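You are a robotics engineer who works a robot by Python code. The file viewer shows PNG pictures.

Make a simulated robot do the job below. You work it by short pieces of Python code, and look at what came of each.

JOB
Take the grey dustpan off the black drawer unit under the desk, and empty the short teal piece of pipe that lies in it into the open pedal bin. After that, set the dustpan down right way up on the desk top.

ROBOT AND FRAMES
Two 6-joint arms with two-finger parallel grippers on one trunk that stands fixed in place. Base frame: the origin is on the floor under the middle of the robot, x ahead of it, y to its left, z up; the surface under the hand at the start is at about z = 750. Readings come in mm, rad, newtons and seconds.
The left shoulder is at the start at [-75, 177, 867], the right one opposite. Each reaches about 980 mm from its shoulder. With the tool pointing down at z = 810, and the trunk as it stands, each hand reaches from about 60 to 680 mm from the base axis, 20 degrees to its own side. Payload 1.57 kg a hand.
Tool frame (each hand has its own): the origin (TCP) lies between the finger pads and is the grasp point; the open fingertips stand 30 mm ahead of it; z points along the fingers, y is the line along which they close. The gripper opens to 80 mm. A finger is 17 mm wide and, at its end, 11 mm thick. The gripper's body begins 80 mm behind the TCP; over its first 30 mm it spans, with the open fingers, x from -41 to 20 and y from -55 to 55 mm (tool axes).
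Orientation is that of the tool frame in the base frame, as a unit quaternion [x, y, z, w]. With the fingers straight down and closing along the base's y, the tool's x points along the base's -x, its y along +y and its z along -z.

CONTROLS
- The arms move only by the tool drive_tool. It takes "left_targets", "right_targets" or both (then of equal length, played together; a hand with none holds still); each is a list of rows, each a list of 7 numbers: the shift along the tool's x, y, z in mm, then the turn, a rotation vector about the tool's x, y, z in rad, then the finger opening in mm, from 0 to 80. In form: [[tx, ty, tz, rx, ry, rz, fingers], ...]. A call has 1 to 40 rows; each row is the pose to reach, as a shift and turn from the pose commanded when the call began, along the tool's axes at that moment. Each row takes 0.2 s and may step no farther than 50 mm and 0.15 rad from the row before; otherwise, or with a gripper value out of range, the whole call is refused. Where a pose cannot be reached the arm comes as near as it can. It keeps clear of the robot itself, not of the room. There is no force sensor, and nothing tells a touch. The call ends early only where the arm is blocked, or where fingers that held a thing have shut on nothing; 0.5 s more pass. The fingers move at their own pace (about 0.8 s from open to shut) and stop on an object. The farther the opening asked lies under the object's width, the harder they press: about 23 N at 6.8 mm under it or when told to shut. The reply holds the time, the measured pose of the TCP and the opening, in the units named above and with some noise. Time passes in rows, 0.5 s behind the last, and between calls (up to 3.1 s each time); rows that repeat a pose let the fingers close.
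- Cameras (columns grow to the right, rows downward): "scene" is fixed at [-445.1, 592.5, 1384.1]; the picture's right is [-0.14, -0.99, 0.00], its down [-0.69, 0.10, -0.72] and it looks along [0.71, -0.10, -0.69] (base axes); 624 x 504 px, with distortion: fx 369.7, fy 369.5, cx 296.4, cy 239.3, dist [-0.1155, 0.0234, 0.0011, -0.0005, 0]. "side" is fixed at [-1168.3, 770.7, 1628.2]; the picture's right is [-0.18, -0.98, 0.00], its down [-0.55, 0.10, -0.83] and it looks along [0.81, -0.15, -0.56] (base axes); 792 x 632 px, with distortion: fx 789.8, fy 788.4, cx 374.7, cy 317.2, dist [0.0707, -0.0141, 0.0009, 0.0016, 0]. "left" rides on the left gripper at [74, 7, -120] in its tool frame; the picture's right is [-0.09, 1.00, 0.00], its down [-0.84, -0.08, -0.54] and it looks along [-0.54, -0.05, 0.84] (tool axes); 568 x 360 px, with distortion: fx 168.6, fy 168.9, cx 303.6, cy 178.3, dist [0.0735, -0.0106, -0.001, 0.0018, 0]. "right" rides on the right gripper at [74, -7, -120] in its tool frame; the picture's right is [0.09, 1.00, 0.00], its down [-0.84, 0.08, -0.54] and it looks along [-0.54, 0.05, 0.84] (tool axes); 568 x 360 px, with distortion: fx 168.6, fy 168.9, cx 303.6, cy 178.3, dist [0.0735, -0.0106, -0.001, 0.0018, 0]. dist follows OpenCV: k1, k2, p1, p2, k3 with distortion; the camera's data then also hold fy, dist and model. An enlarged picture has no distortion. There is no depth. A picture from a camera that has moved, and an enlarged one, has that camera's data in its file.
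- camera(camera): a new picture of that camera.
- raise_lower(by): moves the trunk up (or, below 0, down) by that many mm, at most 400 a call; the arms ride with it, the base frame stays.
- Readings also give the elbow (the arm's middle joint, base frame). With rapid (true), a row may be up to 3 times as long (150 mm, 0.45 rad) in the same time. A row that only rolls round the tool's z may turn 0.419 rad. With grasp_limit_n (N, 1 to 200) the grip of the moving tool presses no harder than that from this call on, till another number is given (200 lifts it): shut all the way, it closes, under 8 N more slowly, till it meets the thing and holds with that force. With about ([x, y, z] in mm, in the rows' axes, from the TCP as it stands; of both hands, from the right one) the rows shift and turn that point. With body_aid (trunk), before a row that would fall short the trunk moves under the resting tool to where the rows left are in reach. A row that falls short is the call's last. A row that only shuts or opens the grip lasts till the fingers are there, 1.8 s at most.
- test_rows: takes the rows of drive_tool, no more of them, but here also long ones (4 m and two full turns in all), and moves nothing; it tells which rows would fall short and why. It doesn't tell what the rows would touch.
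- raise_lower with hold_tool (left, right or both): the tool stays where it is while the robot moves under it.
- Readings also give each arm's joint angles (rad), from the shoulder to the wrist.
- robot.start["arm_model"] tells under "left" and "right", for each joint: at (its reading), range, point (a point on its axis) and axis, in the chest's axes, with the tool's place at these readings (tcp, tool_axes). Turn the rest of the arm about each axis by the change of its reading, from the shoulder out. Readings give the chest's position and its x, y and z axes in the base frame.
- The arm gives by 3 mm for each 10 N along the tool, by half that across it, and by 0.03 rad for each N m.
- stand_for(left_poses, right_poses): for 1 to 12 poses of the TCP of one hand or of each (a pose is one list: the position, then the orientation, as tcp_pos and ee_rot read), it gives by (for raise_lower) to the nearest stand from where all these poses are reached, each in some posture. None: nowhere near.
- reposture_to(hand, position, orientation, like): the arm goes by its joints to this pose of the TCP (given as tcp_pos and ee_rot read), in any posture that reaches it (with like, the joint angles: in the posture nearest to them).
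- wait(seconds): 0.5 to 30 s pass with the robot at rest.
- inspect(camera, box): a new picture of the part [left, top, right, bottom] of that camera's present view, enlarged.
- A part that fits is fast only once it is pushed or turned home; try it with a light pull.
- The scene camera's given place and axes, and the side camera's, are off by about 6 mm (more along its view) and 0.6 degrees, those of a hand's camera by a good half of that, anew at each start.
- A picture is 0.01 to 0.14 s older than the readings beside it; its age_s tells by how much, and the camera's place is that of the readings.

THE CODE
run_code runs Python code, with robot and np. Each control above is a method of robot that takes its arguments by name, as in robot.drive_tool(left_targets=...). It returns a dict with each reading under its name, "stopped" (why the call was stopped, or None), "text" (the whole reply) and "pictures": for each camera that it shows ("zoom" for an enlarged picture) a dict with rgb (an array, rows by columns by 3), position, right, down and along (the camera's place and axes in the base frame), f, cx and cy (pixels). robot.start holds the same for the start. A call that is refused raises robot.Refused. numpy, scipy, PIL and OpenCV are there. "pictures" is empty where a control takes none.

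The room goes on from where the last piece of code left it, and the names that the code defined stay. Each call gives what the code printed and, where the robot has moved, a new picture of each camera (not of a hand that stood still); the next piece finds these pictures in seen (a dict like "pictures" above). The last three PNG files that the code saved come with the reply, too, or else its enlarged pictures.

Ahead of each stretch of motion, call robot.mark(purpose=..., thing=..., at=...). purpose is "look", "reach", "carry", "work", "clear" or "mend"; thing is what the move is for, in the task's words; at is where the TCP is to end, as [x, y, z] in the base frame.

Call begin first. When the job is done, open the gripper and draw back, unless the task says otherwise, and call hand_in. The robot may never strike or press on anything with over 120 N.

Request:
begin()

```text
The code runs in /workdir/runs/start0.
time: 0.0
left_tcp_pos: [330.6, 368.0, 986.8]
left_ee_rot: [0.001, 1.0, 0.0, -0.001]
left_width: 80.1
left_joint angles: [0.529, -0.079, 0.0, 1.34, 0.101, 1.398, -0.538]
left_elbow: [-28.0, 160.5, 1206.1]
right_tcp_pos: [485.8, 79.2, 1023.9]
right_ee_rot: [0.0, 1.0, 0.0, 0.0]
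right_width: 80.1
right_joint angles: [-0.492, 0.585, 0.0, 0.909, -0.096, 1.395, 0.501]
right_elbow: [146.1, -87.0, 1114.7]
trunk travel left (down, up): [-148.0, 180.0]
chest position: [-105.0, 1.1, 872.5]
chest axes: [[0.98, 0.0004, -0.1988], [-0.0004, 1.0, 0.0], [0.1988, 0.0001, 0.98]]
at 0 s; pictures: scene, right, left, side
```

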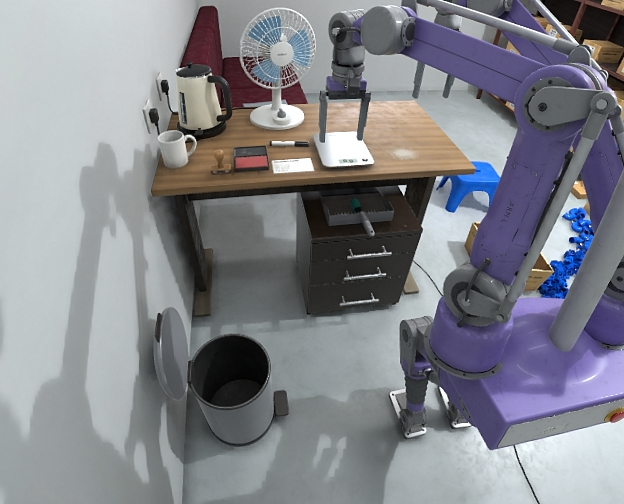

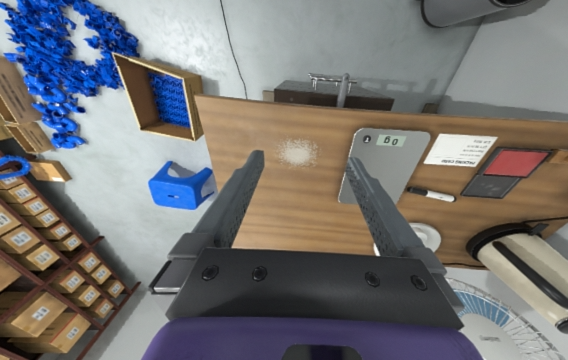

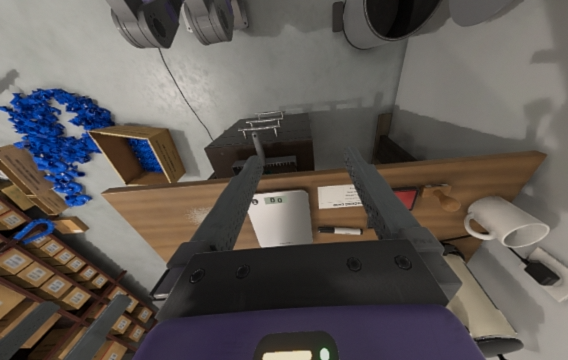

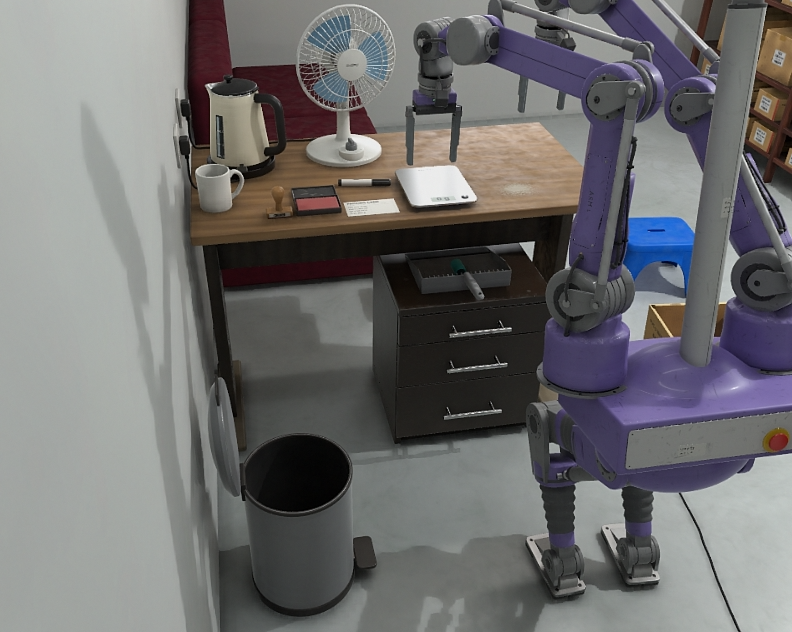

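```python
import json
print({k:(v if k not in('pictures','text') else None) for k,v in robot.start.items()})
from PIL import Image
Z={}
def zoom(cam,box,name):
    r=robot.inspect(camera=cam,box=box)
    p=r['pictures']['zoom']; Z[name]=p
    Image.fromarray(p['rgb']).save(name+'.png')
    print(name,{k:v for k,v in p.items() if k!='rgb'},p['rgb'].shape)
    return p
zoom('side',[385,220,545,340],'s1')
zoom('scene',[300,170,430,270],'c1')
zoom('left',[200,100,330,200],'l1')
print({k:v for k,v in robot.start['pictures']['left'].items() if k!='rgb'})
```

```text
{'stopped': None, 'text': None, 'time': 0.0, 'left_tcp_pos': [330.6, 368.0, 986.8], 'left_ee_rot': [0.001, 1.0, 0.0, -0.001], 'left_width': 80.1, 'left_joint angles': [0.529, -0.079, 0.0, 1.34, 0.101, 1.398, -0.538], 'left_elbow': [-28.0, 160.5, 1206.1], 'right_tcp_pos': [485.8, 79.2, 1023.9], 'right_ee_rot': [0.0, 1.0, 0.0, 0.0], 'right_width': 80.1, 'right_joint angles': [-0.492, 0.585, 0.0, 0.909, -0.096, 1.395, 0.501], 'right_elbow': [146.1, -87.0, 1114.7], 'trunk travel left (down, up)': [-148.0, 180.0], 'chest position': [-105.0, 1.1, 872.5], 'chest axes': [[0.98, 0.0004, -0.1988], [-0.0004, 1.0, 0.0], [0.1988, 0.0001, 0.98]], 'pictures': None, 'arm_model': {'left': {'at': [0.52831, -0.07906, 0.0, 1.34094, 0.10193, 1.39836, -0.53669], 'range': [[-2.25147, 2.25147], [-0.90757, 1.46608], [0.0, 0.0], [0.48869, 2.9147], [-2.86234, 2.86234], [-2.00713, 2.00713], [-3.00197, 3.00197]], 'point': [[30.0, 176.6, -161.9], [30.0, 176.6, 0.0], [23.0, 172.5, 102.6], [6.6, 162.9, 342.1], [273.0, 318.4, 414.3], [359.4, 368.8, 414.3], [372.3, 368.8, 350.6]], 'axis': [[0.0, 0.0, 1.0], [0.0, 0.0, 0.0], [0.0, 0.0, 0.0], [0.0, 0.0, 0.0], [-0.8637, -0.504, 0.0], [-0.5014, 0.8592, -0.1017], [-0.1987, 0.0, 0.9801]], 'slides': [False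, False, False, False, False, False, False], 'tcp': [403.1, 368.8, 198.7], 'tool_axes': [[-0.9801, -0.0004, -0.1987], [-0.0004, 1.0, -0.0001], [0.1987, 0.0, -0.9801]]}, 'right': {'at': [-0.49306, 0.58416, 0.0, 0.91001, -0.09599, 1.39434, 0.50108], 'range': [[-2.25147, 2.25147], [-0.90757, 1.46608], [0.0, 0.0], [0.48869, 2.9147], [-2.86234, 2.86234], [-2.00713, 2.00713], [-3.00197, 3.00197]], 'point': [[30.0, -176.6, -161.9], [30.0, -176.6, 0.0], [80.0, -149.7, 85.9], [196.8, -87.0, 286.3], [417.1, 31.4, 480.7], [505.2, 78.7, 480.7], [518.1, 78.7, 417.0]], 'axis': [[0.0, 0.0, -1.0], [0.0, 0.0, 0.0], [0.0, 0.0, 0.0], [0.0, 0.0, 0.0], [0.8809, 0.4733, 0.0], [-0.4711, 0.8769, -0.0958], [0.1992, 0.0, -0.98]], 'slides': [False, False, False, False, False, False, False], 'tcp': [549.0, 78.7, 265.1], 'tool_axes': [[-0.98, -0.0004, -0.1992], [-0.0004, 1.0, -0.0001], [0.1992, 0.0, -0.98]]}}}
s1 {'position': array([-1168.3,   770.7,  1628.2]), 'right': array([-0.184 , -0.9829,  0.    ]), 'down': array([-0.5532,  0.1035, -0.8266]), 'along': array([ 0.8125, -0.1521, -0.5628]), 'f': 3925.7, 'cx': -51.0, 'cy': 501.1, 'age_s': 0.022} (632, 792, 3)
c1 {'position': array([-445.1,  592.5, 1384.1]), 'right': array([-0.1401, -0.9901,  0.    ]), 'down': array([-0.6855,  0.097 , -0.7216]), 'along': array([ 0.7145, -0.1011, -0.6923]), 'f': 1737.0, 'cx': -16.8, 'cy': 344.4, 'age_s': 0.022} (503, 624, 3)
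l1 {'position': array([ 257. ,  376.1, 1107.2]), 'right': array([ 9.080e-02,  9.958e-01, -3.000e-04]), 'down': array([ 0.8371, -0.0763,  0.5418]), 'along': array([ 0.5395, -0.0495, -0.8405]), 'f': 612.7, 'cx': 420.1, 'cy': 278.9, 'age_s': 0.022} (357, 568, 3)
{'position': array([ 257. ,  376.1, 1107.2]), 'right': array([ 9.080e-02,  9.958e-01, -3.000e-04]), 'down': array([ 0.8371, -0.0763,  0.5418]), 'along': array([ 0.5395, -0.0495, -0.8405]), 'f': 168.6, 'cx': 303.6, 'cy': 178.3, 'fy': 168.9, 'dist': array([ 0.0735, -0.0106, -0.001 ,  0.0018,  0.    ]), 'model': 'radial', 'age_s': 0.022}
at 0 s; pictures: s1.png, c1.png, l1.png
```

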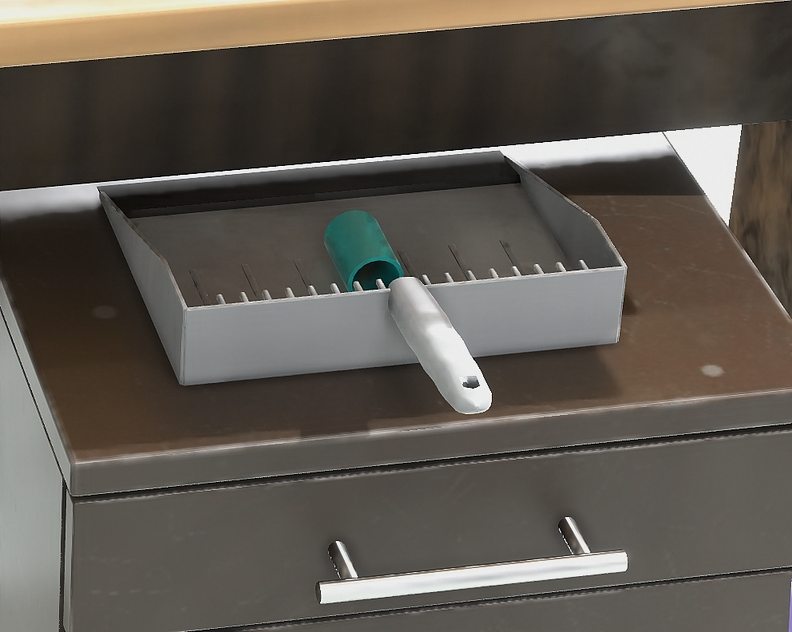

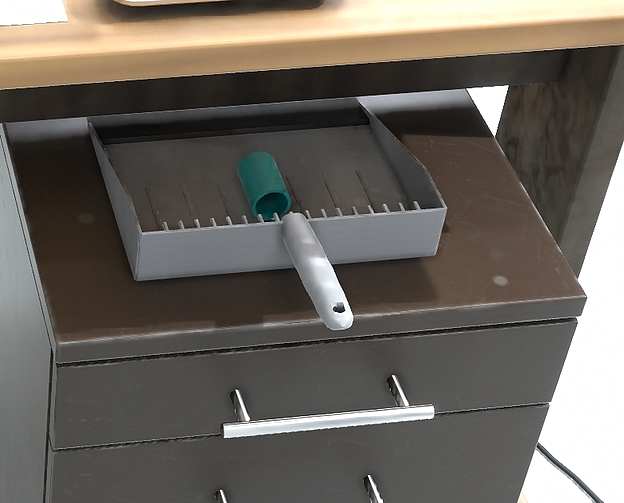

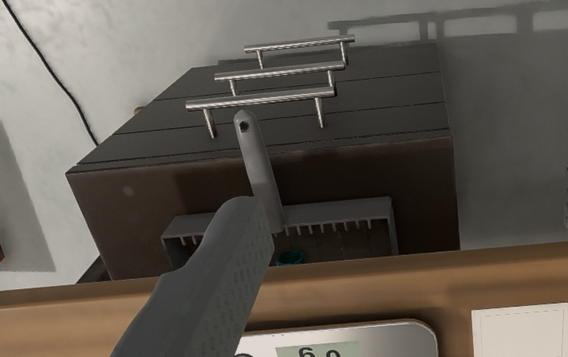

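```python
zoom('right',[280,55,400,131],'r1')
zoom('side',[190,360,400,630],'s2')
zoom('scene',[140,290,320,460],'c2')
```

```text
r1 {'position': array([ 413.2,   71.3, 1143.4]), 'right': array([-9.380e-02,  9.956e-01,  8.000e-04]), 'down': array([0.8367, 0.0784, 0.5421]), 'along': array([ 0.5396,  0.0515, -0.8403]), 'f': 817.9, 'cx': 113.9, 'cy': 577.7, 'age_s': 0.026} (357, 568, 3)
s2 {'position': array([-1168.3,   770.7,  1628.2]), 'right': array([-0.184 , -0.9829,  0.    ]), 'down': array([-0.5532,  0.1035, -0.8266]), 'along': array([ 0.8125, -0.1521, -0.5628]), 'f': 1870.4, 'cx': 584.0, 'cy': -101.2, 'age_s': 0.022} (632, 792, 3)
c2 {'position': array([-445.1,  592.5, 1384.1]), 'right': array([-0.1401, -0.9901,  0.    ]), 'down': array([-0.6855,  0.097 , -0.7216]), 'along': array([ 0.7145, -0.1011, -0.6923]), 'f': 1012.6, 'cx': 505.6, 'cy': -139.4, 'age_s': 0.022} (503, 624, 3)
at 0 s; pictures: r1.png, s2.png, c2.png
```

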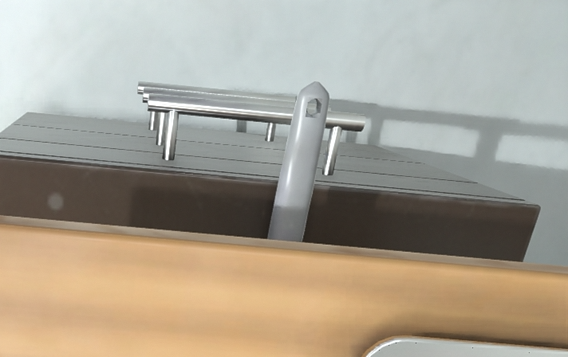

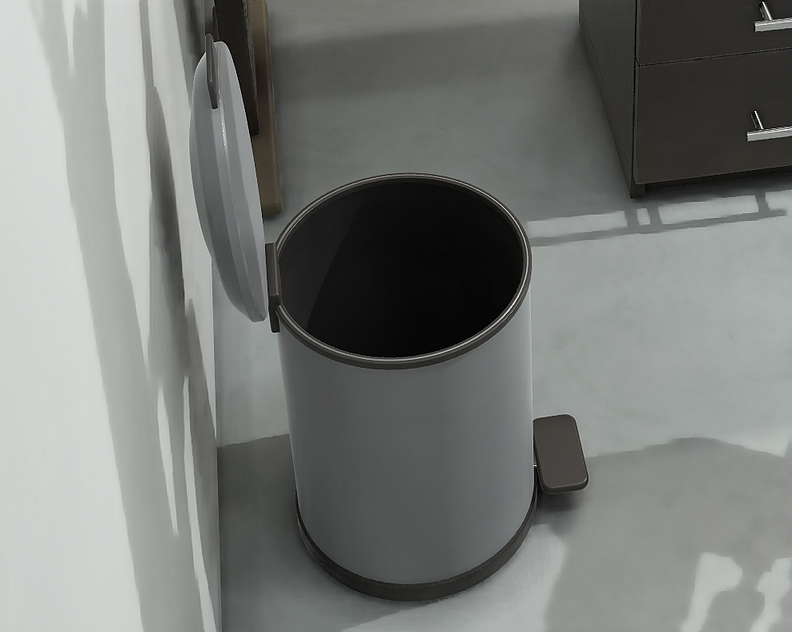

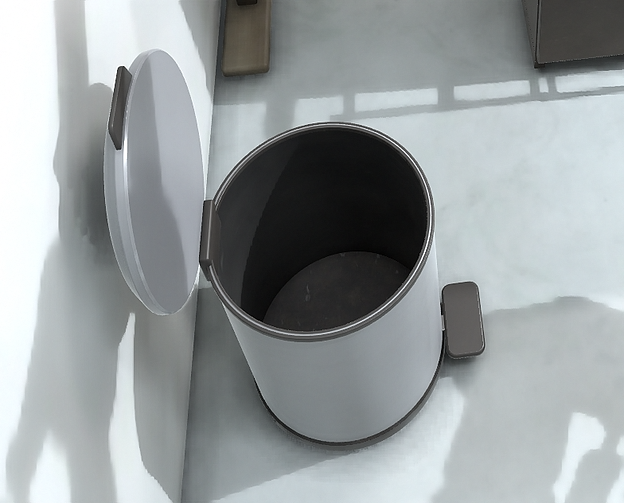

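```python
import cv2
from scipy.spatial.transform import Rotation as Rot
np.set_printoptions(precision=1,suppress=True,linewidth=160)
for k,v in robot.start['pictures'].items(): Z[k+'0']=v
def ray(p,uv):
    if isinstance(p,str): p=Z[p]
    fy=p.get('fy',p['f'])
    if 'dist' in p and p['dist'] is not None:
        K=np.array([[p['f'],0,p['cx']],[0,fy,p['cy']],[0,0,1.]])
        x,y=cv2.undistortPointsIter(np.array([[uv]],float),K,np.array(p['dist'],float),None,None,(3,100,1e-9))[0,0]
    else:
        x=(uv[0]-p['cx'])/p['f']; y=(uv[1]-p['cy'])/fy
    d=np.array(p['right'])*x+np.array(p['down'])*y+np.array(p['along'])
    return np.array(p['position'],float),d/np.linalg.norm(d)
def tri(*obs):
    A=np.zeros((3,3));b=np.zeros(3);rs=[ray(*o) for o in obs]
    for o,d in rs:
        M=np.eye(3)-np.outer(d,d);A+=M;b+=M@o
    X=np.linalg.solve(A,b)
    return X,np.array([np.linalg.norm(np.cross(X-o,d)) for o,d in rs])
def onz(p,uv,z):
    o,d=ray(p,uv); return o+d*(z-o[2])/d[2]
def proj(p,X):
    if isinstance(p,str): p=Z[p]
    v=np.array(X,float)-np.array(p['position'])
    x=v@np.array(p['right'])/(v@np.array(p['along'])); y=v@np.array(p['down'])/(v@np.array(p['along']))
    if 'dist' in p and p['dist'] is not None:
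        k1,k2,p1,p2,k3=p['dist']; r2=x*x+y*y; f=1+k1*r2+k2*r2*r2
        x,y=x*f+2*p1*x*y+p2*(r2+2*x*x), y*f+p1*(r2+2*y*y)+2*p2*x*y
    return np.array([p['f']*x+p['cx'],p.get('fy',p['f'])*y+p['cy']])
print('hole',tri(('s1',(470,381)),('c1',(339,307)),('l1',(244,126)),('r1',(313,107))))
print('hole hands',tri(('l1',(244,126)),('r1',(313,107))))
print('tip',tri(('s1',(476,410)),('c1',(342,327)),('l1',(243,110)),('r1',(317,82))))
print('root',tri(('s1',(404,281)),('c1',(293,215))))
print('back top L',tri(('s1',(186,309)),('c1',(140,234)),('l1',(391,197))))
print('back top R',tri(('s1',(625,266)),('c1',(446,208)),('l1',(163,236))))
print('back top R',tri(('s1',(625,266)),('c1',(446,208))))
print('back top L',tri(('s1',(186,309)),('c1',(140,234))))
print('back bot L',tri(('s1',(183,385)),('c1',(137,280))))
print('back bot R',tri(('s1',(619,342)),('c1',(437,254))))
print('lip L',tri(('s1',(99,187)),('c1',(88,118))))
print('lip R',tri(('s1',(502,151)),('c1',(358,97))))
print('unit front L',tri(('s1',(73,461)),('c1',(58,343)),('l1',(453,135)),('r1',(540,206))))
print('unit front R',tri(('c1',(585,296)),('l1',(66,174))))
print('dot',tri(('s1',(712,370)),('c1',(501,281)),('l1',(127,190)),('r1',(56,201))))
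print('desk FL',tri(('side0',(191,237)),('scene0',(152,191)),('left0',(546,153))))
print('desk FR',tri(('right0',(195,95)),('scene0',(474,168)),('left0',(102,191))))
print('desk BR',tri(('side0',(541,123)),('scene0',(413,100))))
print('pedal',tri(('s2',(560,450)),('c2',(463,318))))
```

```text
hole (array([431.1, 202.1, 550. ]), array([ 8.6, 13.3,  6.6,  2.6]))
hole hands (array([430.2, 197.6, 555.8]), array([1.2, 1.2]))
tip (array([418. , 202.6, 542. ]), array([ 7.7, 12.9,  6.8,  2. ]))
root (array([457.3, 239.3, 606.4]), array([5.9, 5.9]))
back top L (array([509.1, 332.5, 564. ]), array([ 5.7, 10.6,  7.9]))
back top R (array([537.4,  86.3, 543.9]), array([ 8. , 13.7,  6.1]))
back top R (array([464.1, 121.4, 596.1]), array([8., 8.]))
back top L (array([443.9, 353.7, 612.3]), array([4.2, 4.2]))
back bot L (array([453.2, 351. , 561.5]), array([3.9, 3.9]))
back bot R (array([469.4, 117.6, 547.1]), array([7.6, 7.6]))
lip L (array([611. , 359.2, 588.9]), array([2.9, 2.9]))
lip R (array([636.9, 130.5, 570.1]), array([7.4, 7.4]))
unit front L (array([479.9, 396.1, 491.5]), array([ 9.9, 12. ,  6.2,  3.6]))
unit front R (array([487.9, -25.5, 474.5]), array([11.1, 11.1]))
dot (array([507.9,  39.6, 490.2]), array([ 8.3, 15.5,  8. ,  2.1]))
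desk FL (array([479.4, 888.1, 748.4]), array([12.2,  5.3, 10.8]))
desk FR (array([ 484.9, -145.8,  739.4]), array([ 4.8, 12.5,  8.8]))
desk BR (array([1127.7, -188.7,  704.7]), array([14.6, 14.6]))
pedal (array([ 73.8, 568. ,  93.8]), array([4.9, 4.9]))
at 0 s; pictures: none, as the robot has not moved
```

```python
zoom('side',[390,70,590,220],'s3')
zoom('scene',[300,60,480,190],'c3')
zoom('right',[320,110,480,212],'r2')
```

```text
s3 {'position': array([-1168.3,   770.7,  1628.2]), 'right': array([-0.2, -1. ,  0. ]), 'down': array([-0.6,  0.1, -0.8]), 'along': array([ 0.8, -0.2, -0.6]), 'f': 3148.1, 'cx': -60.1, 'cy': 999.5, 'age_s': 0.022} (632, 792, 3)
c3 {'position': array([-445.1,  592.5, 1384.1]), 'right': array([-0.1, -1. ,  0. ]), 'down': array([-0.7,  0.1, -0.7]), 'along': array([ 0.7, -0.1, -0.7]), 'f': 1206.1, 'cx': -12.0, 'cy': 643.1, 'age_s': 0.022} (503, 624, 3)
r2 {'position': array([ 413.2,   71.3, 1143.4]), 'right': array([-0.1,  1. ,  0. ]), 'down': array([0.8, 0.1, 0.5]), 'along': array([ 0.5,  0.1, -0.8]), 'f': 597.8, 'cx': -37.8, 'cy': 238.3, 'age_s': 0.026} (357, 568, 3)
at 0 s; pictures: s3.png, c3.png, r2.png
```

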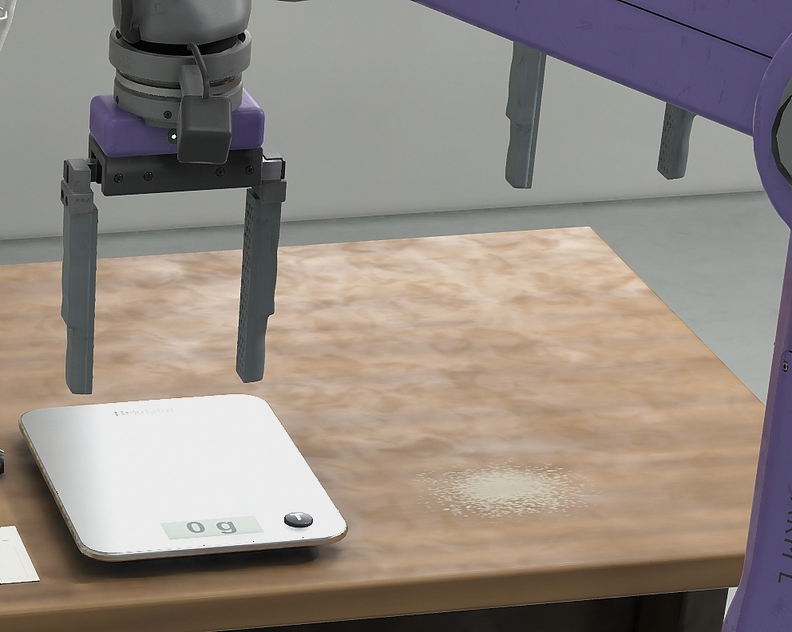

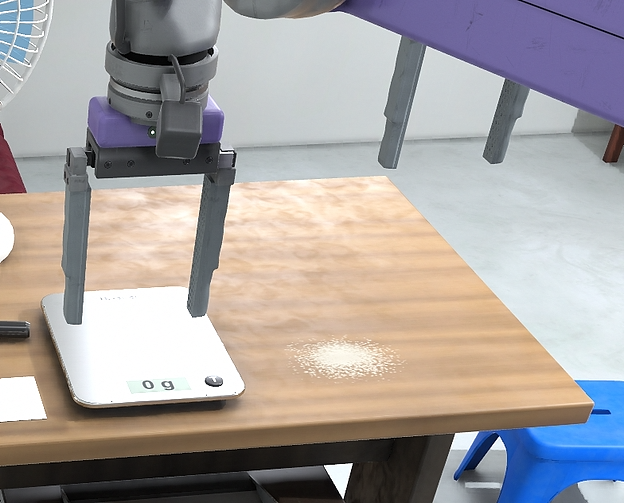

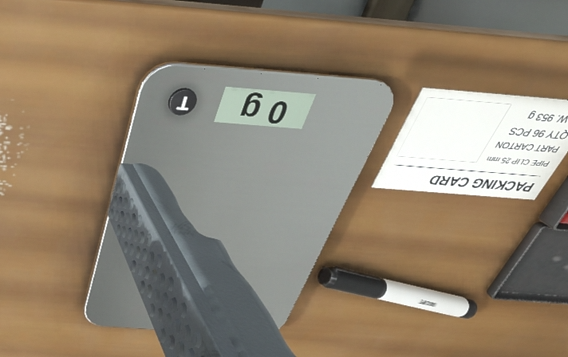

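```python
zoom('side',[180,130,420,290],'s4')
zoom('scene',[140,100,330,230],'c4')
zoom('left',[230,150,420,270],'l2')
```

```text
s4 {'position': array([-1168.3,   770.7,  1628.2]), 'right': array([-0.2, -1. ,  0. ]), 'down': array([-0.6,  0.1, -0.8]), 'along': array([ 0.8, -0.2, -0.6]), 'f': 2613.0, 'cx': 642.1, 'cy': 670.2, 'age_s': 0.022} (632, 792, 3)
c4 {'position': array([-445.1,  592.5, 1384.1]), 'right': array([-0.1, -1. ,  0. ]), 'down': array([-0.7,  0.1, -0.7]), 'along': array([ 0.7, -0.1, -0.7]), 'f': 1172.5, 'cx': 515.2, 'cy': 496.1, 'age_s': 0.022} (503, 624, 3)
l2 {'position': array([ 257. ,  376.1, 1107.2]), 'right': array([ 0.1,  1. , -0. ]), 'down': array([ 0.8, -0.1,  0.5]), 'along': array([ 0.5, -0. , -0.8]), 'f': 511.3, 'cx': 223.7, 'cy': 85.1, 'age_s': 0.022} (357, 568, 3)
at 0 s; pictures: s4.png, c4.png, l2.png
```

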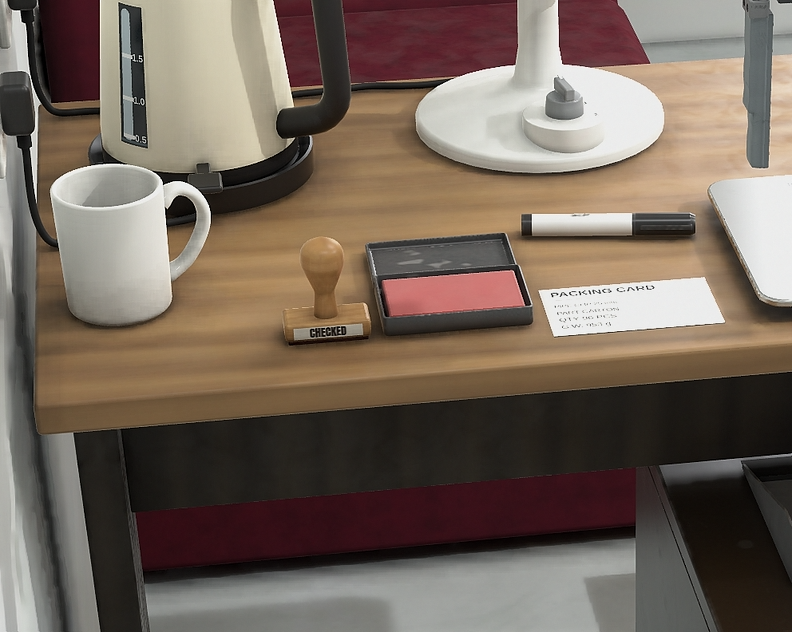

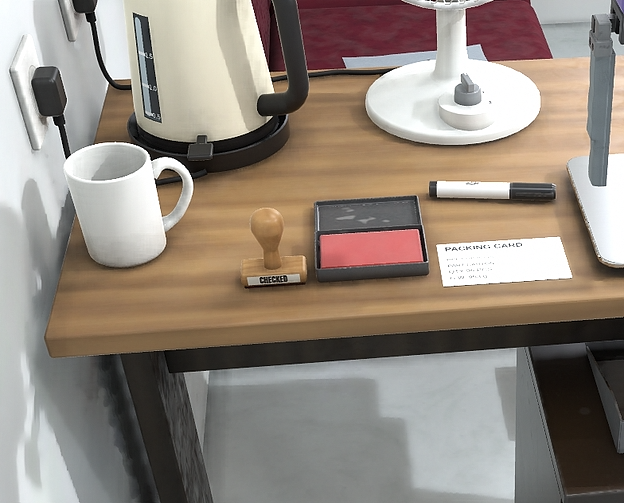

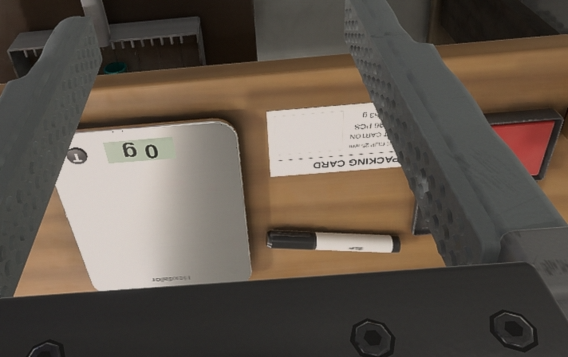

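```python
from scipy.optimize import least_squares
camof=lambda n:{'s':'side','c':'scene','l':'left','r':'right'}[n[0]] if not n.endswith('0') or len(n)<4 else n[:-1]
P={
'cardNR':[('s4',(724,322)),('c4',(572,278)),('l2',(266,112)),('r2',(422,88))],
'cardFR':[('s4',(705,278)),('c4',(560,236)),('l2',(271,177)),('r2',(372,187))],
'cardFL':[('s4',(539,290)),('c4',(436,244)),('r2',(535,199))],
'cardNL':[('s4',(554,336)),('c4',(443,286))],
'T':[('s3',(298,518)),('c3',(214,380)),('r2',(182,101)),('l2',(76,156))],
'dNR':[('s3',(263,532)),('c3',(191,389)),('r2',(225,86)),('l2',(103,142))],
'dNL':[('s3',(167,539)),('c3',(131,394)),('r2',(315,94)),('l2',(173,137))],
'fLL':[('s3',(81,393)),('c3',(74,323))],
'fLR':[('s3',(251,382)),('c3',(198,316))],
'fRL':[('s3',(521,188)),('c3',(389,168))],
'fRR':[('s3',(674,179)),('c3',(494,163))],
'deskFL':[('s4',(34,408)),('c4',(46,336)),('left0',(546,153))],
'deskFR':[('c3',(594,403)),('right0',(195,96)),('left0',(102,192))],
'deskBR':[('s3',(591,226)),('c3',(386,176))],
'hL':[('s1',(319,593)),('c1',(224,430)),('l1',(334,92)),('r1',(364,124))],
'hR':[('s1',(627,561)),('c1',(433,412)),('l1',(186,105)),('r1',(148,103))],
'hole':[('s1',(470,381)),('c1',(339,307)),('l1',(244,126)),('r1',(313,107))],
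'backL':[('s1',(186,309)),('c1',(140,234)),('l1',(391,197))],
'backR':[('s1',(625,266)),('c1',(446,208)),('l1',(163,236))],
'unitL':[('s1',(73,461)),('c1',(58,343)),('l1',(453,135)),('r1',(540,206))],
'unitR':[('c1',(585,296)),('l1',(66,174))],
'dot':[('s1',(712,370)),('c1',(501,281)),('l1',(127,190)),('r1',(56,201))],
'pedal':[('s2',(560,450)),('c2',(463,318)),('left0',(338,17))],
'botL':[('s1',(183,385)),('c1',(137,280))],
'botR':[('s1',(619,342)),('c1',(437,254))],
'lipL':[('s1',(99,187)),('c1',(88,118))],
'lipR':[('s1',(502,151)),('c1',(358,97))],
'root':[('s1',(404,281)),('c1',(293,215))],
}
P['backL']=[('s1',(186,309)),('c1',(140,234)),('l1',(393,216))]
P['botL'].append(('l1',(390,197))); P['botR'].append(('l1',(176,217)))
known={'fLL':[324,413.5,956.8],'fLR':[324,322.5,956.8],'fRL':[479.3,124.7,993.9],'fRR':[479.3,33.7,993.9]}
cams=['side','scene','left','right']
names=list(P)
def corr(p,c):
    q=dict(p);R=Rot.from_rotvec(c[3:]).as_matrix()
    q['position']=np.array(p['position'])+c[:3]
    for k in('right','down','along'): q[k]=R@np.array(p[k])
    return q
Z0={k:dict(v) for k,v in Z.items()}
def res(x,verbose=False):
    C={c:x[6*i:6*i+6] for i,c in enumerate(cams)}
    X=x[24:].reshape(-1,3); r=[]
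    for c in cams:
        s=1 if c in('side','scene') else .6
        r+=list(C[c][:3]/(5*s))+list(C[c][3:]/(0.008*s))
    for n,Xi in zip(names,X):
        e=[]
        for im,uv in P[n]:
            d=proj(corr(Z0[im],C[camof(im)]),Xi)-uv
            e.append(d); r+=list(d/1.2)
        if n in known: r+=list((Xi-known[n])/2)
        if verbose: print(n,Xi,np.array(e).ravel())
    D=dict(zip(names,X))
    zs=np.array([D[n][2] for n in('cardNR','cardFR','cardFL','cardNL','deskFL','deskFR','deskBR')])
    r+=list((zs-zs.mean())/1.5)+[(zs.mean()-750)/6]
    zs=np.array([D[n][2] for n in('unitL','unitR','dot','botL','botR')])
    r+=list((zs-zs.mean())/1.5)
    return np.array(r)
x0=np.concatenate([np.zeros(24)]+[tri(*P[n])[0] for n in names])
sol=least_squares(res,x0,loss='soft_l1',x_scale=np.concatenate([np.tile([1,1,1,.001,.001,.001],4),np.ones(len(x0)-24)]))
res(sol.x,True)
C={c:sol.x[6*i:6*i+6] for i,c in enumerate(cams)}
for c in cams: print(c,C[c][:3],np.degrees(C[c][3:]).round(2).tolist())
for k in Z0: Z[k]=corr(Z0[k],C[camof(k)])
```

```text
cardNR [519.3 391.  749.1] [ 0.1  0.4 -0.  -0.9  0.6 -0.1 -0.3 -0.2]
cardFR [594.6 390.7 749.6] [-1.  -0.9 -0.3  0.5 -0.7 -0.5 -0.5 -0.2]
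cardFL [594.4 517.6 749.7] [-0.6  0.1  0.8  0.3 -0.1  0.1]
cardNL [519.6 517.7 748.9] [-0.4  0.3  0.6 -0.2]
T [535.2 224.1 769.3] [ 0.3  0.1  0.1 -0.2  0.1 -0.   0.5  0.1]
dNR [523.7 249.7 767.5] [0.  0.  0.3 0.3 0.1 0.1 0.1 0.2]
dNL [524.3 309.7 767.3] [ 0.8  0.6 -0.9 -0.8  0.2  0.3 -0.1 -0.1]
fLL [324.2 414.4 957. ] [ 0.1  0.3  0.1 -0.4]
fLR [324.  322.8 956.6] [ 0.3 -0.1 -0.3  0. ]
fRL [479.3 124.9 993.6] [-0.1 -0.   0.2 -0. ]
fRR [479.3  33.4 993.4] [-0.7 -0.3  0.9  0.4]
deskFL [483.  888.2 745.9] [ 1.  -1.2 -0.8  1.6  1.2  1.6]
deskFR [ 482.8 -149.   748. ] [-0.5 -0.1 -0.2 -0.6 -0.9  1.2]
deskBR [1030.6 -150.2  748.6] [-0.3 -0.1  0.5  0.2]
hL [442.8 267.2 417.7] [ 0.1 -0.6 -1.   0.3  0.6 -0.7 -1.4 -0.2]
hR [442.2  98.5 417.2] [-0.5  0.1  0.4 -0.4  1.2  0.3 -1.  -0.8]
hole [431.1 198.8 549.3] [ 0.8  0.2  0.2 -0.   0.4  0.   0.8  0.4]
backL [543.2 320.6 537.3] [-1.1  0.1  0.3 -0.3 -3.9 -0.3]
backR [543.   78.6 538.3] [-0.4  0.1 -0.1  0.2 -1.4  0.3]
unitL [481.5 392.7 489.4] [ 0.3  1.2  0.1 -0.3 -1.   1.1  2.2  0.5]
unitR [482.8 -23.7 489.2] [ 0.5 -0.3  0.7 -0.3]
dot [507.3  35.9 489.7] [ 0.7  0.2  0.1 -0.2  1.4 -0.2  0.2  0.2]
pedal [ 99.1 552.9  44.3] [-0.3  0.1  0.3 -0.1 -0.  -0.2]
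botL [544.3 319.5 489. ] [-0.  -0.2 -0.1  0.1 -0.2 -0.1]
botR [545.2  75.8 488.9] [ 0.  -0.4 -0.7  0.5 -1.  -0. ]
lipL [759.8 318.6 488.5] [-0.1 -0.   0.2  0. ]
lipR [767.7  72.9 483.9] [ 0.4 -0.1 -0.6  0.2]
root [551.5 198.5 536.7] [ 0.1 -0.  -0.2  0. ]
side [ 0.7 -3.3 -3.4] [-0.18, 0.26, 0.14]
scene [-2.4 -3.5  3.3] [-0.71, -0.16, 0.17]
left [ 0.2 -0.   1.5] [0.43, -0.05, -0.25]
right [-0.  -0.2  0.9] [-0.11, 0.19, -0.66]
at 0 s; pictures: none, as the robot has not moved
```

```python
def zoom(cam,box,name,show=True):
    r=robot.inspect(camera=cam,box=box)
    p=r['pictures']['zoom']; Z0[name]=p
    Z[name]=corr(p,C[cam]) if cam in('side','scene') else p
    if show: Image.fromarray(p['rgb']).save(name+'.png')
    return p
rim={'s2':[(410,173),(532,262),(400,364),(300,336),(490,340),(310,206),(500,205)],'c2':[(330,122),(435,215),(305,339),(235,310),(400,295),(240,163),(405,150)]}
def rr(x):
    return [np.hypot(*(onz(im,uv,x[2])[:2]-x[:2]))-x[3] for im in rim for uv in rim[im]]
s=least_squares(rr,[100,700,400,120]);print('rim',s.x,s.fun)
print('lid tab',tri(('s2',(209,36)),('c2',(122,67))),tri(('s2',(214,108)),('c2',(117,149))))
print('hinge',tri(('s2',(271,244)),('c2',(209,201))))
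print('base',onz('s2',(415,601),0),onz('c2',(335,449),0))
print('wall',onz('s2',(220,600),0),onz('c2',(186,480),0))
print('apron',tri(('s4',(133,512)),('c4',(168,375))))
print('apron top vis',tri(('s4',(121,430)),('c4',(163,353))))
print('desk under',tri(('s4',(37,433)),('c4',(51,357))))
print('pipe near top',tri(('s1',(376,257)),('c1',(271,191))),'far top',tri(('s1',(349,211)),('c1',(256,152))))
print('kink',tri(('s1',(598,221)),('c1',(427,171))),tri(('s1',(165,262)),('c1',(130,196))))
print('tip',tri(('s1',(476,410)),('c1',(342,327)),('l1',(243,110)),('r1',(317,82))))
for im,uv in [('r1',(297,100)),('r1',(329,100)),('r1',(284,160)),('r1',(318,165)),('r1',(269,235)),('r1',(304,238))]:
    print(onz(im,uv,540))
zoom('side',[435,250,501,305],'s5')
zoom('scene',[340,195,390,240],'c5')
zoom('right',[325,68,365,110],'r3')
```

```text
rim [102.5 703.1 339.5 123.4] [ 2.6 -0.  -1.4 -0.6  4.6  0.5 -2.3  0.3  0.3  1.  -1.3 -1.8 -0.2 -1.6]
lid tab (array([132.5, 852. , 612.6]), array([0.3, 0.3])) (array([ 60.2, 851.5, 592.5]), array([0.1, 0.1]))
hinge (array([132.2, 821.8, 358.3]), array([0.3, 0.3]))
base [-22.1 719.8   0. ] [-20.  725.4   0. ]
wall [ 13.6 909.9   0. ] [-29.9 903.8   0. ]
apron (array([727.2, 839.9, 511.1]), array([0., 0.]))
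apron top vis (array([628.3, 827.5, 629.3]), array([15.5, 15.5]))
desk under (array([483.9, 889.1, 724.1]), array([0.7, 0.7]))
pipe near top (array([597.5, 201.3, 524.5]), array([0.9, 0.9])) far top (array([649.9, 201.1, 523.5]), array([0.1, 0.1]))
kink (array([588.1,  79.1, 540.2]), array([0.2, 0.2])) (array([582.1, 321.9, 543.3]), array([0.6, 0.6]))
tip (array([417.9, 199.3, 541.3]), array([0.8, 0.5, 0.7, 0.5]))
[428.2 189.2 540. ]
[426.5 209.5 540. ]
[462.7 187.6 540. ]
[463.8 210.6 540. ]
[509.4 186.2 540. ]
[509.3 210.8 540. ]
at 0 s; pictures: s5.png, c5.png, r3.png
```

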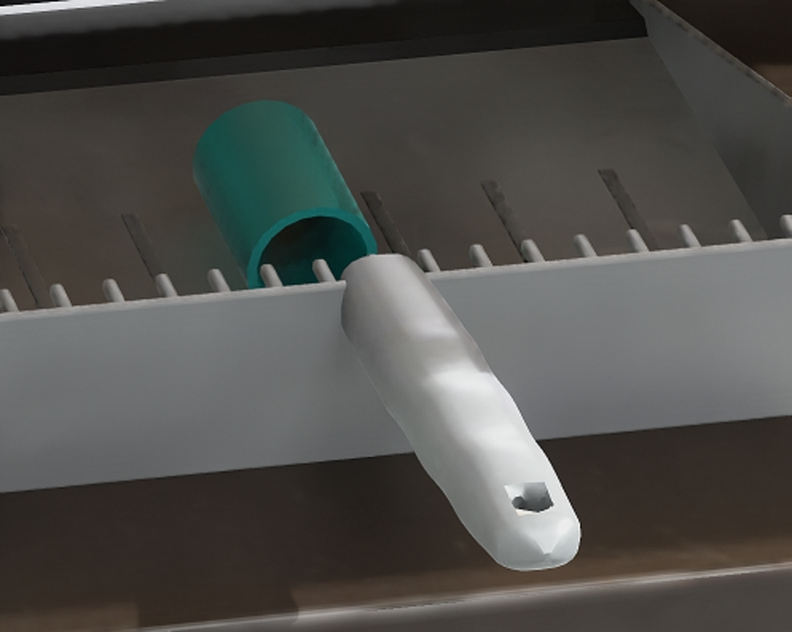

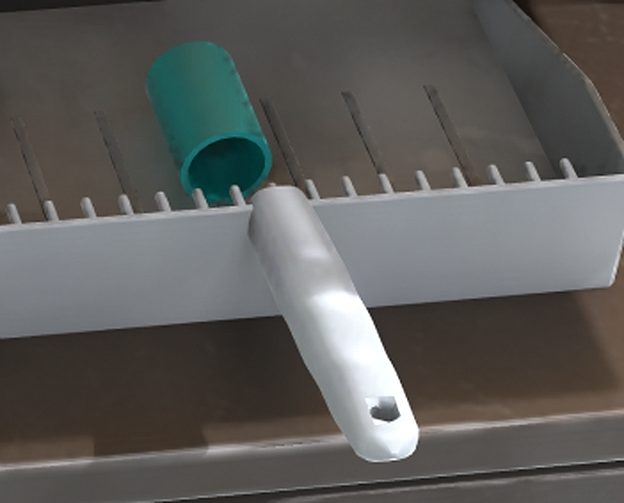

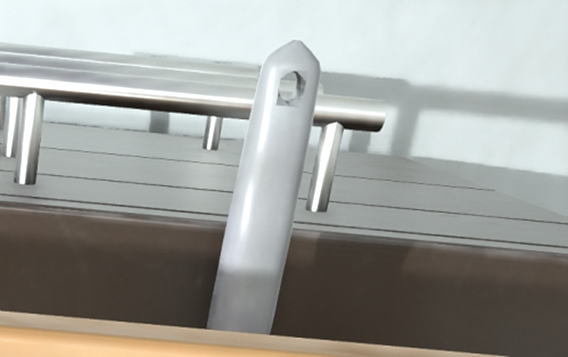

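```python
def xz(a,b):
    (o1,d1),(o2,d2)=ray(*a),ray(*b)
    t=np.linalg.solve(np.array([d1[[0,2]],-d2[[0,2]]]).T,(o2-o1)[[0,2]])
    return o1+t[0]*d1,o2+t[1]*d2
print('apron bottom',xz(('s1',(400,155)),('c1',(300,100))),xz(('s1',(0,190)),('c1',(0,123))))
print('patch',[onz('c3',uv,749) for uv in[(285,358),(405,358),(340,337),(345,381)]])
print('scale',[onz('c3',uv,767) for uv in[(245,388),(190,287),(42,297),(75,405)]])
print('fan base',[onz('c4',uv,760) for uv in[(365,100),(541,100),(450,143)]])
print('fan hub',tri(('side0',(351,66)),('scene0',(283,52))))
print('mug',tri(('s4',(106,184)),('c4',(107,160))),'stamp',tri(('s4',(321,240)),('c4',(266,210))))
print('kettle handle',tri(('side0',(277,104)),('scene0',(226,86))))
print('leg',onz('scene0',(194,317),0),onz('scene0',(211,315),0))
def Rtool(yaw,pitch):
    # yaw: heading, pitch: below horizontal (deg)
    return Rot.from_euler('z',yaw,degrees=True)*Rot.from_euler('y',90+pitch,degrees=True)
def pose(p,R): return list(map(float,p))+list(map(float,R.as_quat()))
for pit in (25,30,35,40,45):
    print(pit,robot.stand_for(left_poses=[pose([500,198.5,534],Rtool(0,pit))])['text'])
    print(pit,robot.stand_for(left_poses=[pose([500,198.5,534],Rtool(0,pit)),pose([440,198.5,570],Rtool(0,pit)),pose([300,475,570],Rtool(110,pit)),pose([250,600,626],Rtool(110,pit+50)),pose([600,20,795],Rtool(0,pit))])['text'])
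```

```text
apron bottom (array([755.8, 139.7, 494.2]), array([755.8, 130.4, 494.2])) (array([745.4, 379.9, 500.8]), array([745.4, 398.6, 500.8]))
patch [array([599.9, 127.9, 749. ]), array([585.4,   4.4, 749. ]), array([634.6,  56.5, 749. ]), array([549.7,  81.9, 749. ])]
scale [array([520.8, 197.1, 767. ]), array([727.2, 197.1, 767. ]), array([723.4, 361. , 767. ]), array([510.7, 365.9, 767. ])]
fan base [array([911.4, 575.3, 760. ]), array([887.8, 365.1, 760. ]), array([790.7, 484.7, 760. ])]
fan hub (array([ 859.4,  450.9, 1006.9]), array([5.5, 5.5]))
mug (array([624.7, 826.3, 845.7]), array([0.1, 0.1])) stamp (array([554.9, 679. , 822.1]), array([0.1, 0.1]))
kettle handle (array([822.7, 650. , 922.1]), array([4.4, 4.4]))
leg [551.6 898.3   0. ] [553.7 822.1   0. ]
25 by: None
25 by: None
30 by: -100.0
30 by: None
35 by: -100.0
35 by: -100.0
40 by: -100.0
40 by: None
45 by: 0.0
45 by: None
at 0 s; pictures: scene, side
```

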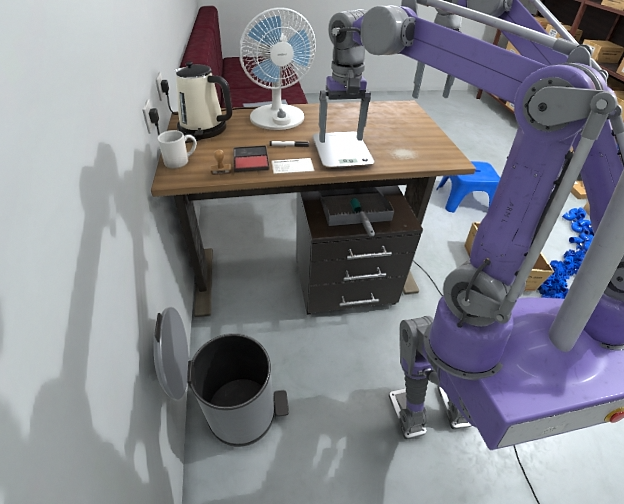

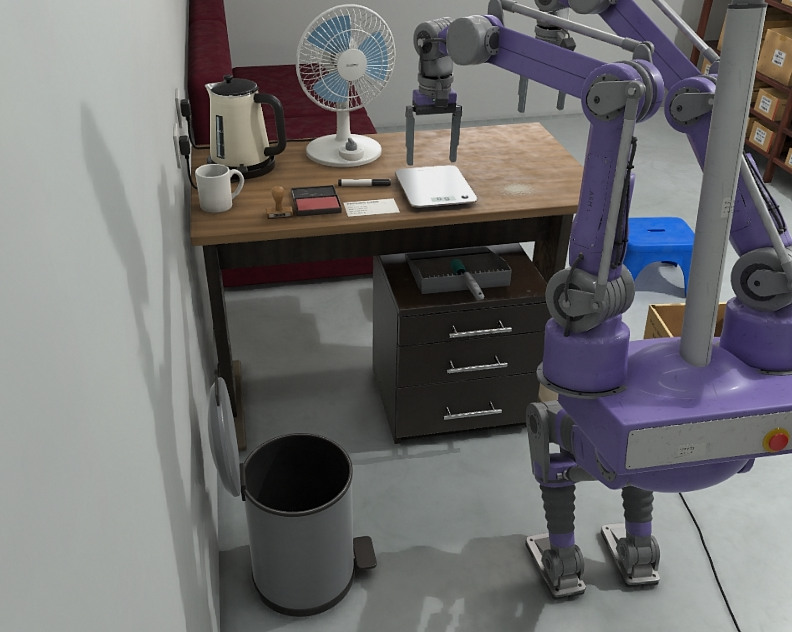

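```python
zoom('side',[180,220,400,460],'s6')
zoom('scene',[150,180,330,330],'c6')
zoom('side',[370,235,440,290],'s7')
```

```text
at 0 s; pictures: s6.png, c6.png, s7.png
```

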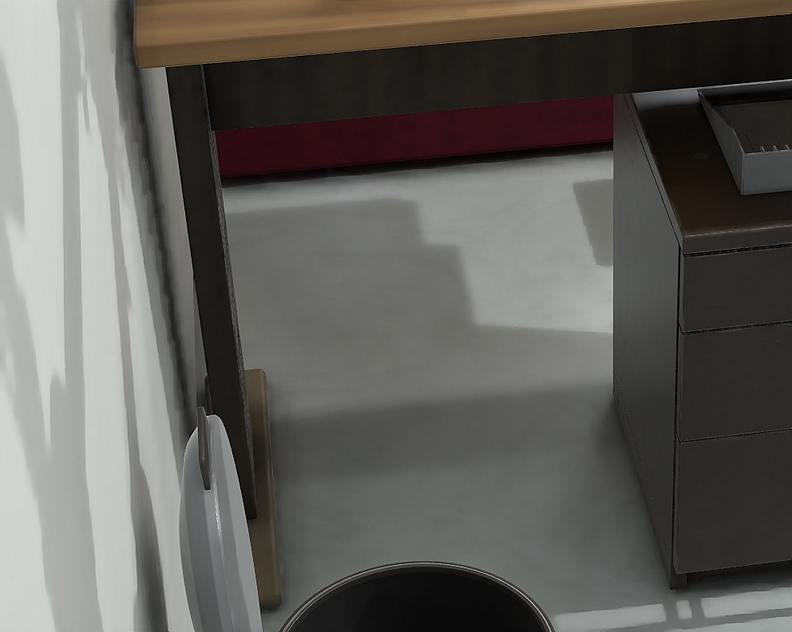

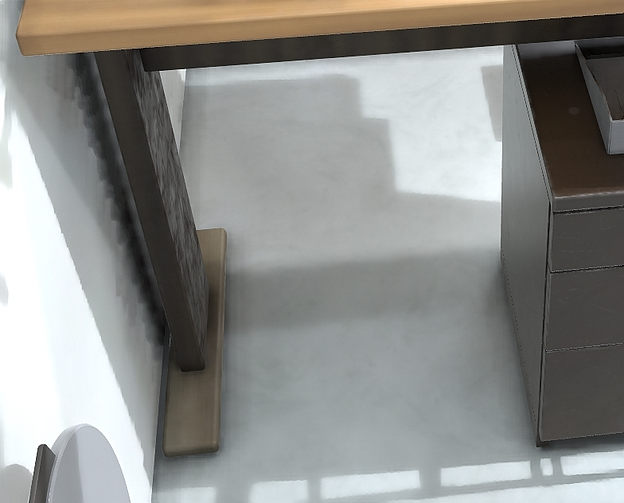

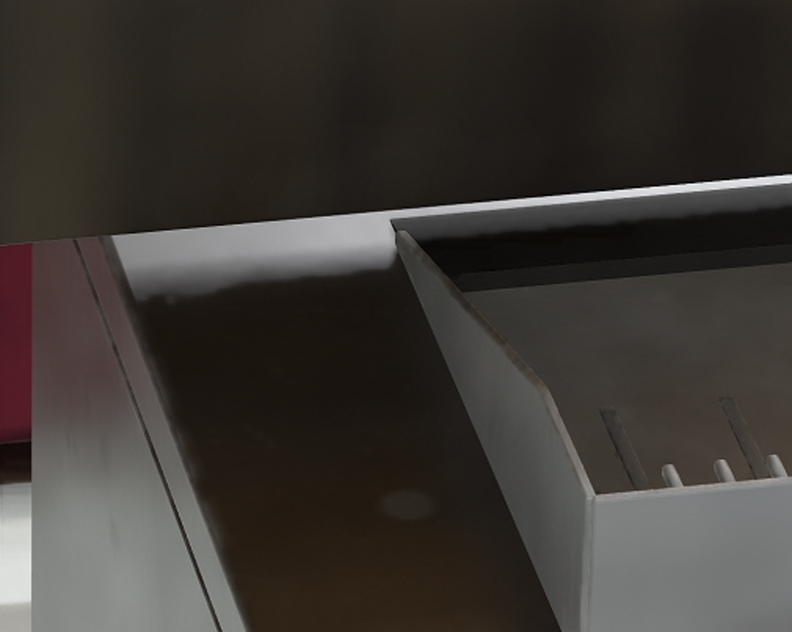

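```python
print([onz('s1',uv,490) for uv in[(99,187),(502,151)]],[onz('c1',uv,490) for uv in[(88,118),(358,97)]])
print(tri(('s6',(213,130)),('c6',(145,71))), onz('c6',(204,370),25),onz('c6',(180,372),25))
for pit in (30,35,40,45):
    out=[]
    for ps in [pose([500,198.5,534],Rtool(0,pit)),pose([440,198.5,536],Rtool(0,pit)),pose([420,198.5,570],Rtool(0,pit)),pose([300,475,570],Rtool(110,pit)),pose([250,600,626],Rtool(110,pit+50)),pose([600,20,795],Rtool(0,pit))]:
        out.append(robot.stand_for(left_poses=[ps])['by'])
    print(pit,out)
def rows_from(p0,R0,poses,w):
    ws=w if hasattr(w,'__len__') else [w]*len(poses)
    return [list(map(float,R0.inv().apply(np.array(p)-p0)))+list(map(float,(R0.inv()*R).as_rotvec()))+[float(wi)] for (p,R),wi in zip(poses,ws)]
p0=np.array(robot.start['left_tcp_pos']);R0=Rot.from_quat(robot.start['left_ee_rot'])
print(robot.test_rows(left_targets=rows_from(p0,R0,[([400,250,700],Rtool(0,60)),([500,198.5,534],Rtool(0,40)),([440,198.5,536],Rtool(0,40))],60))['text'])
```

```text
[array([757.2, 319.2, 490. ]), array([757.1,  76.9, 490. ])] [array([757.9, 319.2, 490. ]), array([759.7,  75.8, 490. ])]
(array([742.9, 840.5, 502.6]), array([0.5, 0.5])) [673.6 843.4  25. ] [674.3 876.8  25. ]
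30 [-100.0, None, None, 0.0, 0.0, 0.0]
35 [-100.0, None, -100.0, 0.0, 0.0, 0.0]
40 [-100.0, -100.0, -100.0, 0.0, 0.0, 0.0]
45 [0.0, -100.0, -100.0, 0.0, 0.0, 0.0]
left hand would fall short: row 2, 3 (row 2: joint 3 at its end (1 is at the shoulder); short by 25.0 mm and 0.052 rad; the last pose is in reach with the trunk moved by -100.0 mm; with body_aid the robot looks for a place from which the rows are in reach)
at 0 s; pictures: scene, side
```

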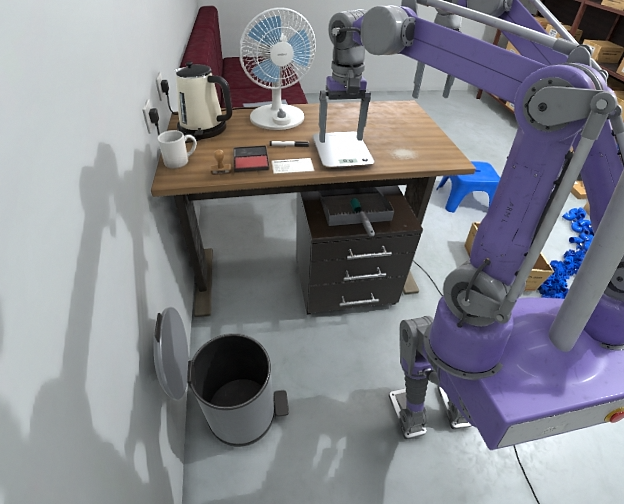

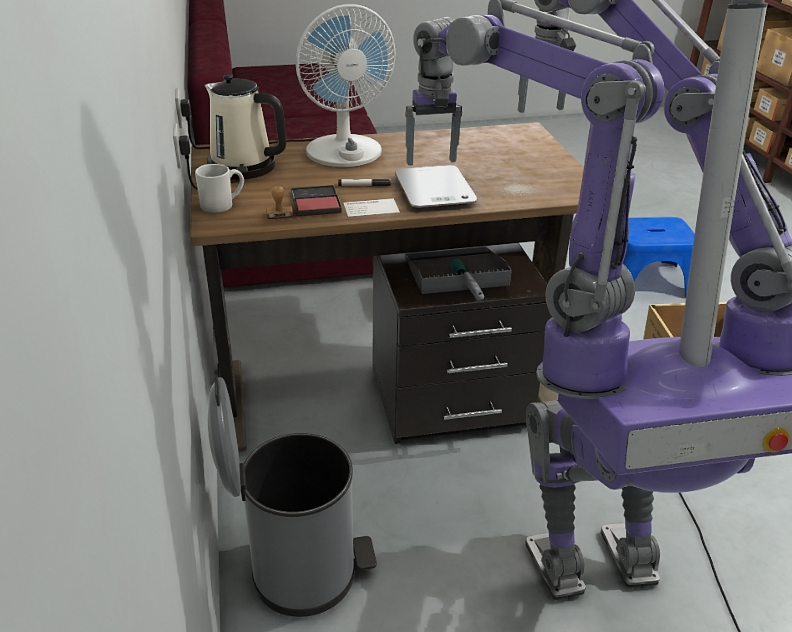

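```python
robot.mark(purpose='reach',thing='grey dustpan',at=[331,368,842])
r=robot.raise_lower(by=-145); print(r['text']); last=r
```

```text
time: 2.2
left_tcp_pos: [329.9, 369.0, 841.8]
left_ee_rot: [0.001, 1.0, 0.0, -0.001]
left_width: 80.1
left_joint angles: [0.583, -0.162, 0.0, 1.293, 0.136, 1.367, -0.597]
left_elbow: [-19.0, 146.2, 1061.8]
right_tcp_pos: [486.3, 79.2, 878.5]
right_ee_rot: [0.0, 1.0, 0.0, 0.0]
right_width: 80.1
right_joint angles: [-0.531, 0.454, 0.0, 0.929, -0.126, 1.36, 0.543]
right_elbow: [144.5, -98.1, 989.1]
trunk travel left (down, up): [-3.0, 325.0]
chest position: [-84.7, -0.1, 727.5]
chest axes: [[0.9701, 0.0, -0.2425], [0.0, 1.0, 0.0], [0.2425, 0.0, 0.9701]]
at 2 s; pictures: scene, right, left, side
```

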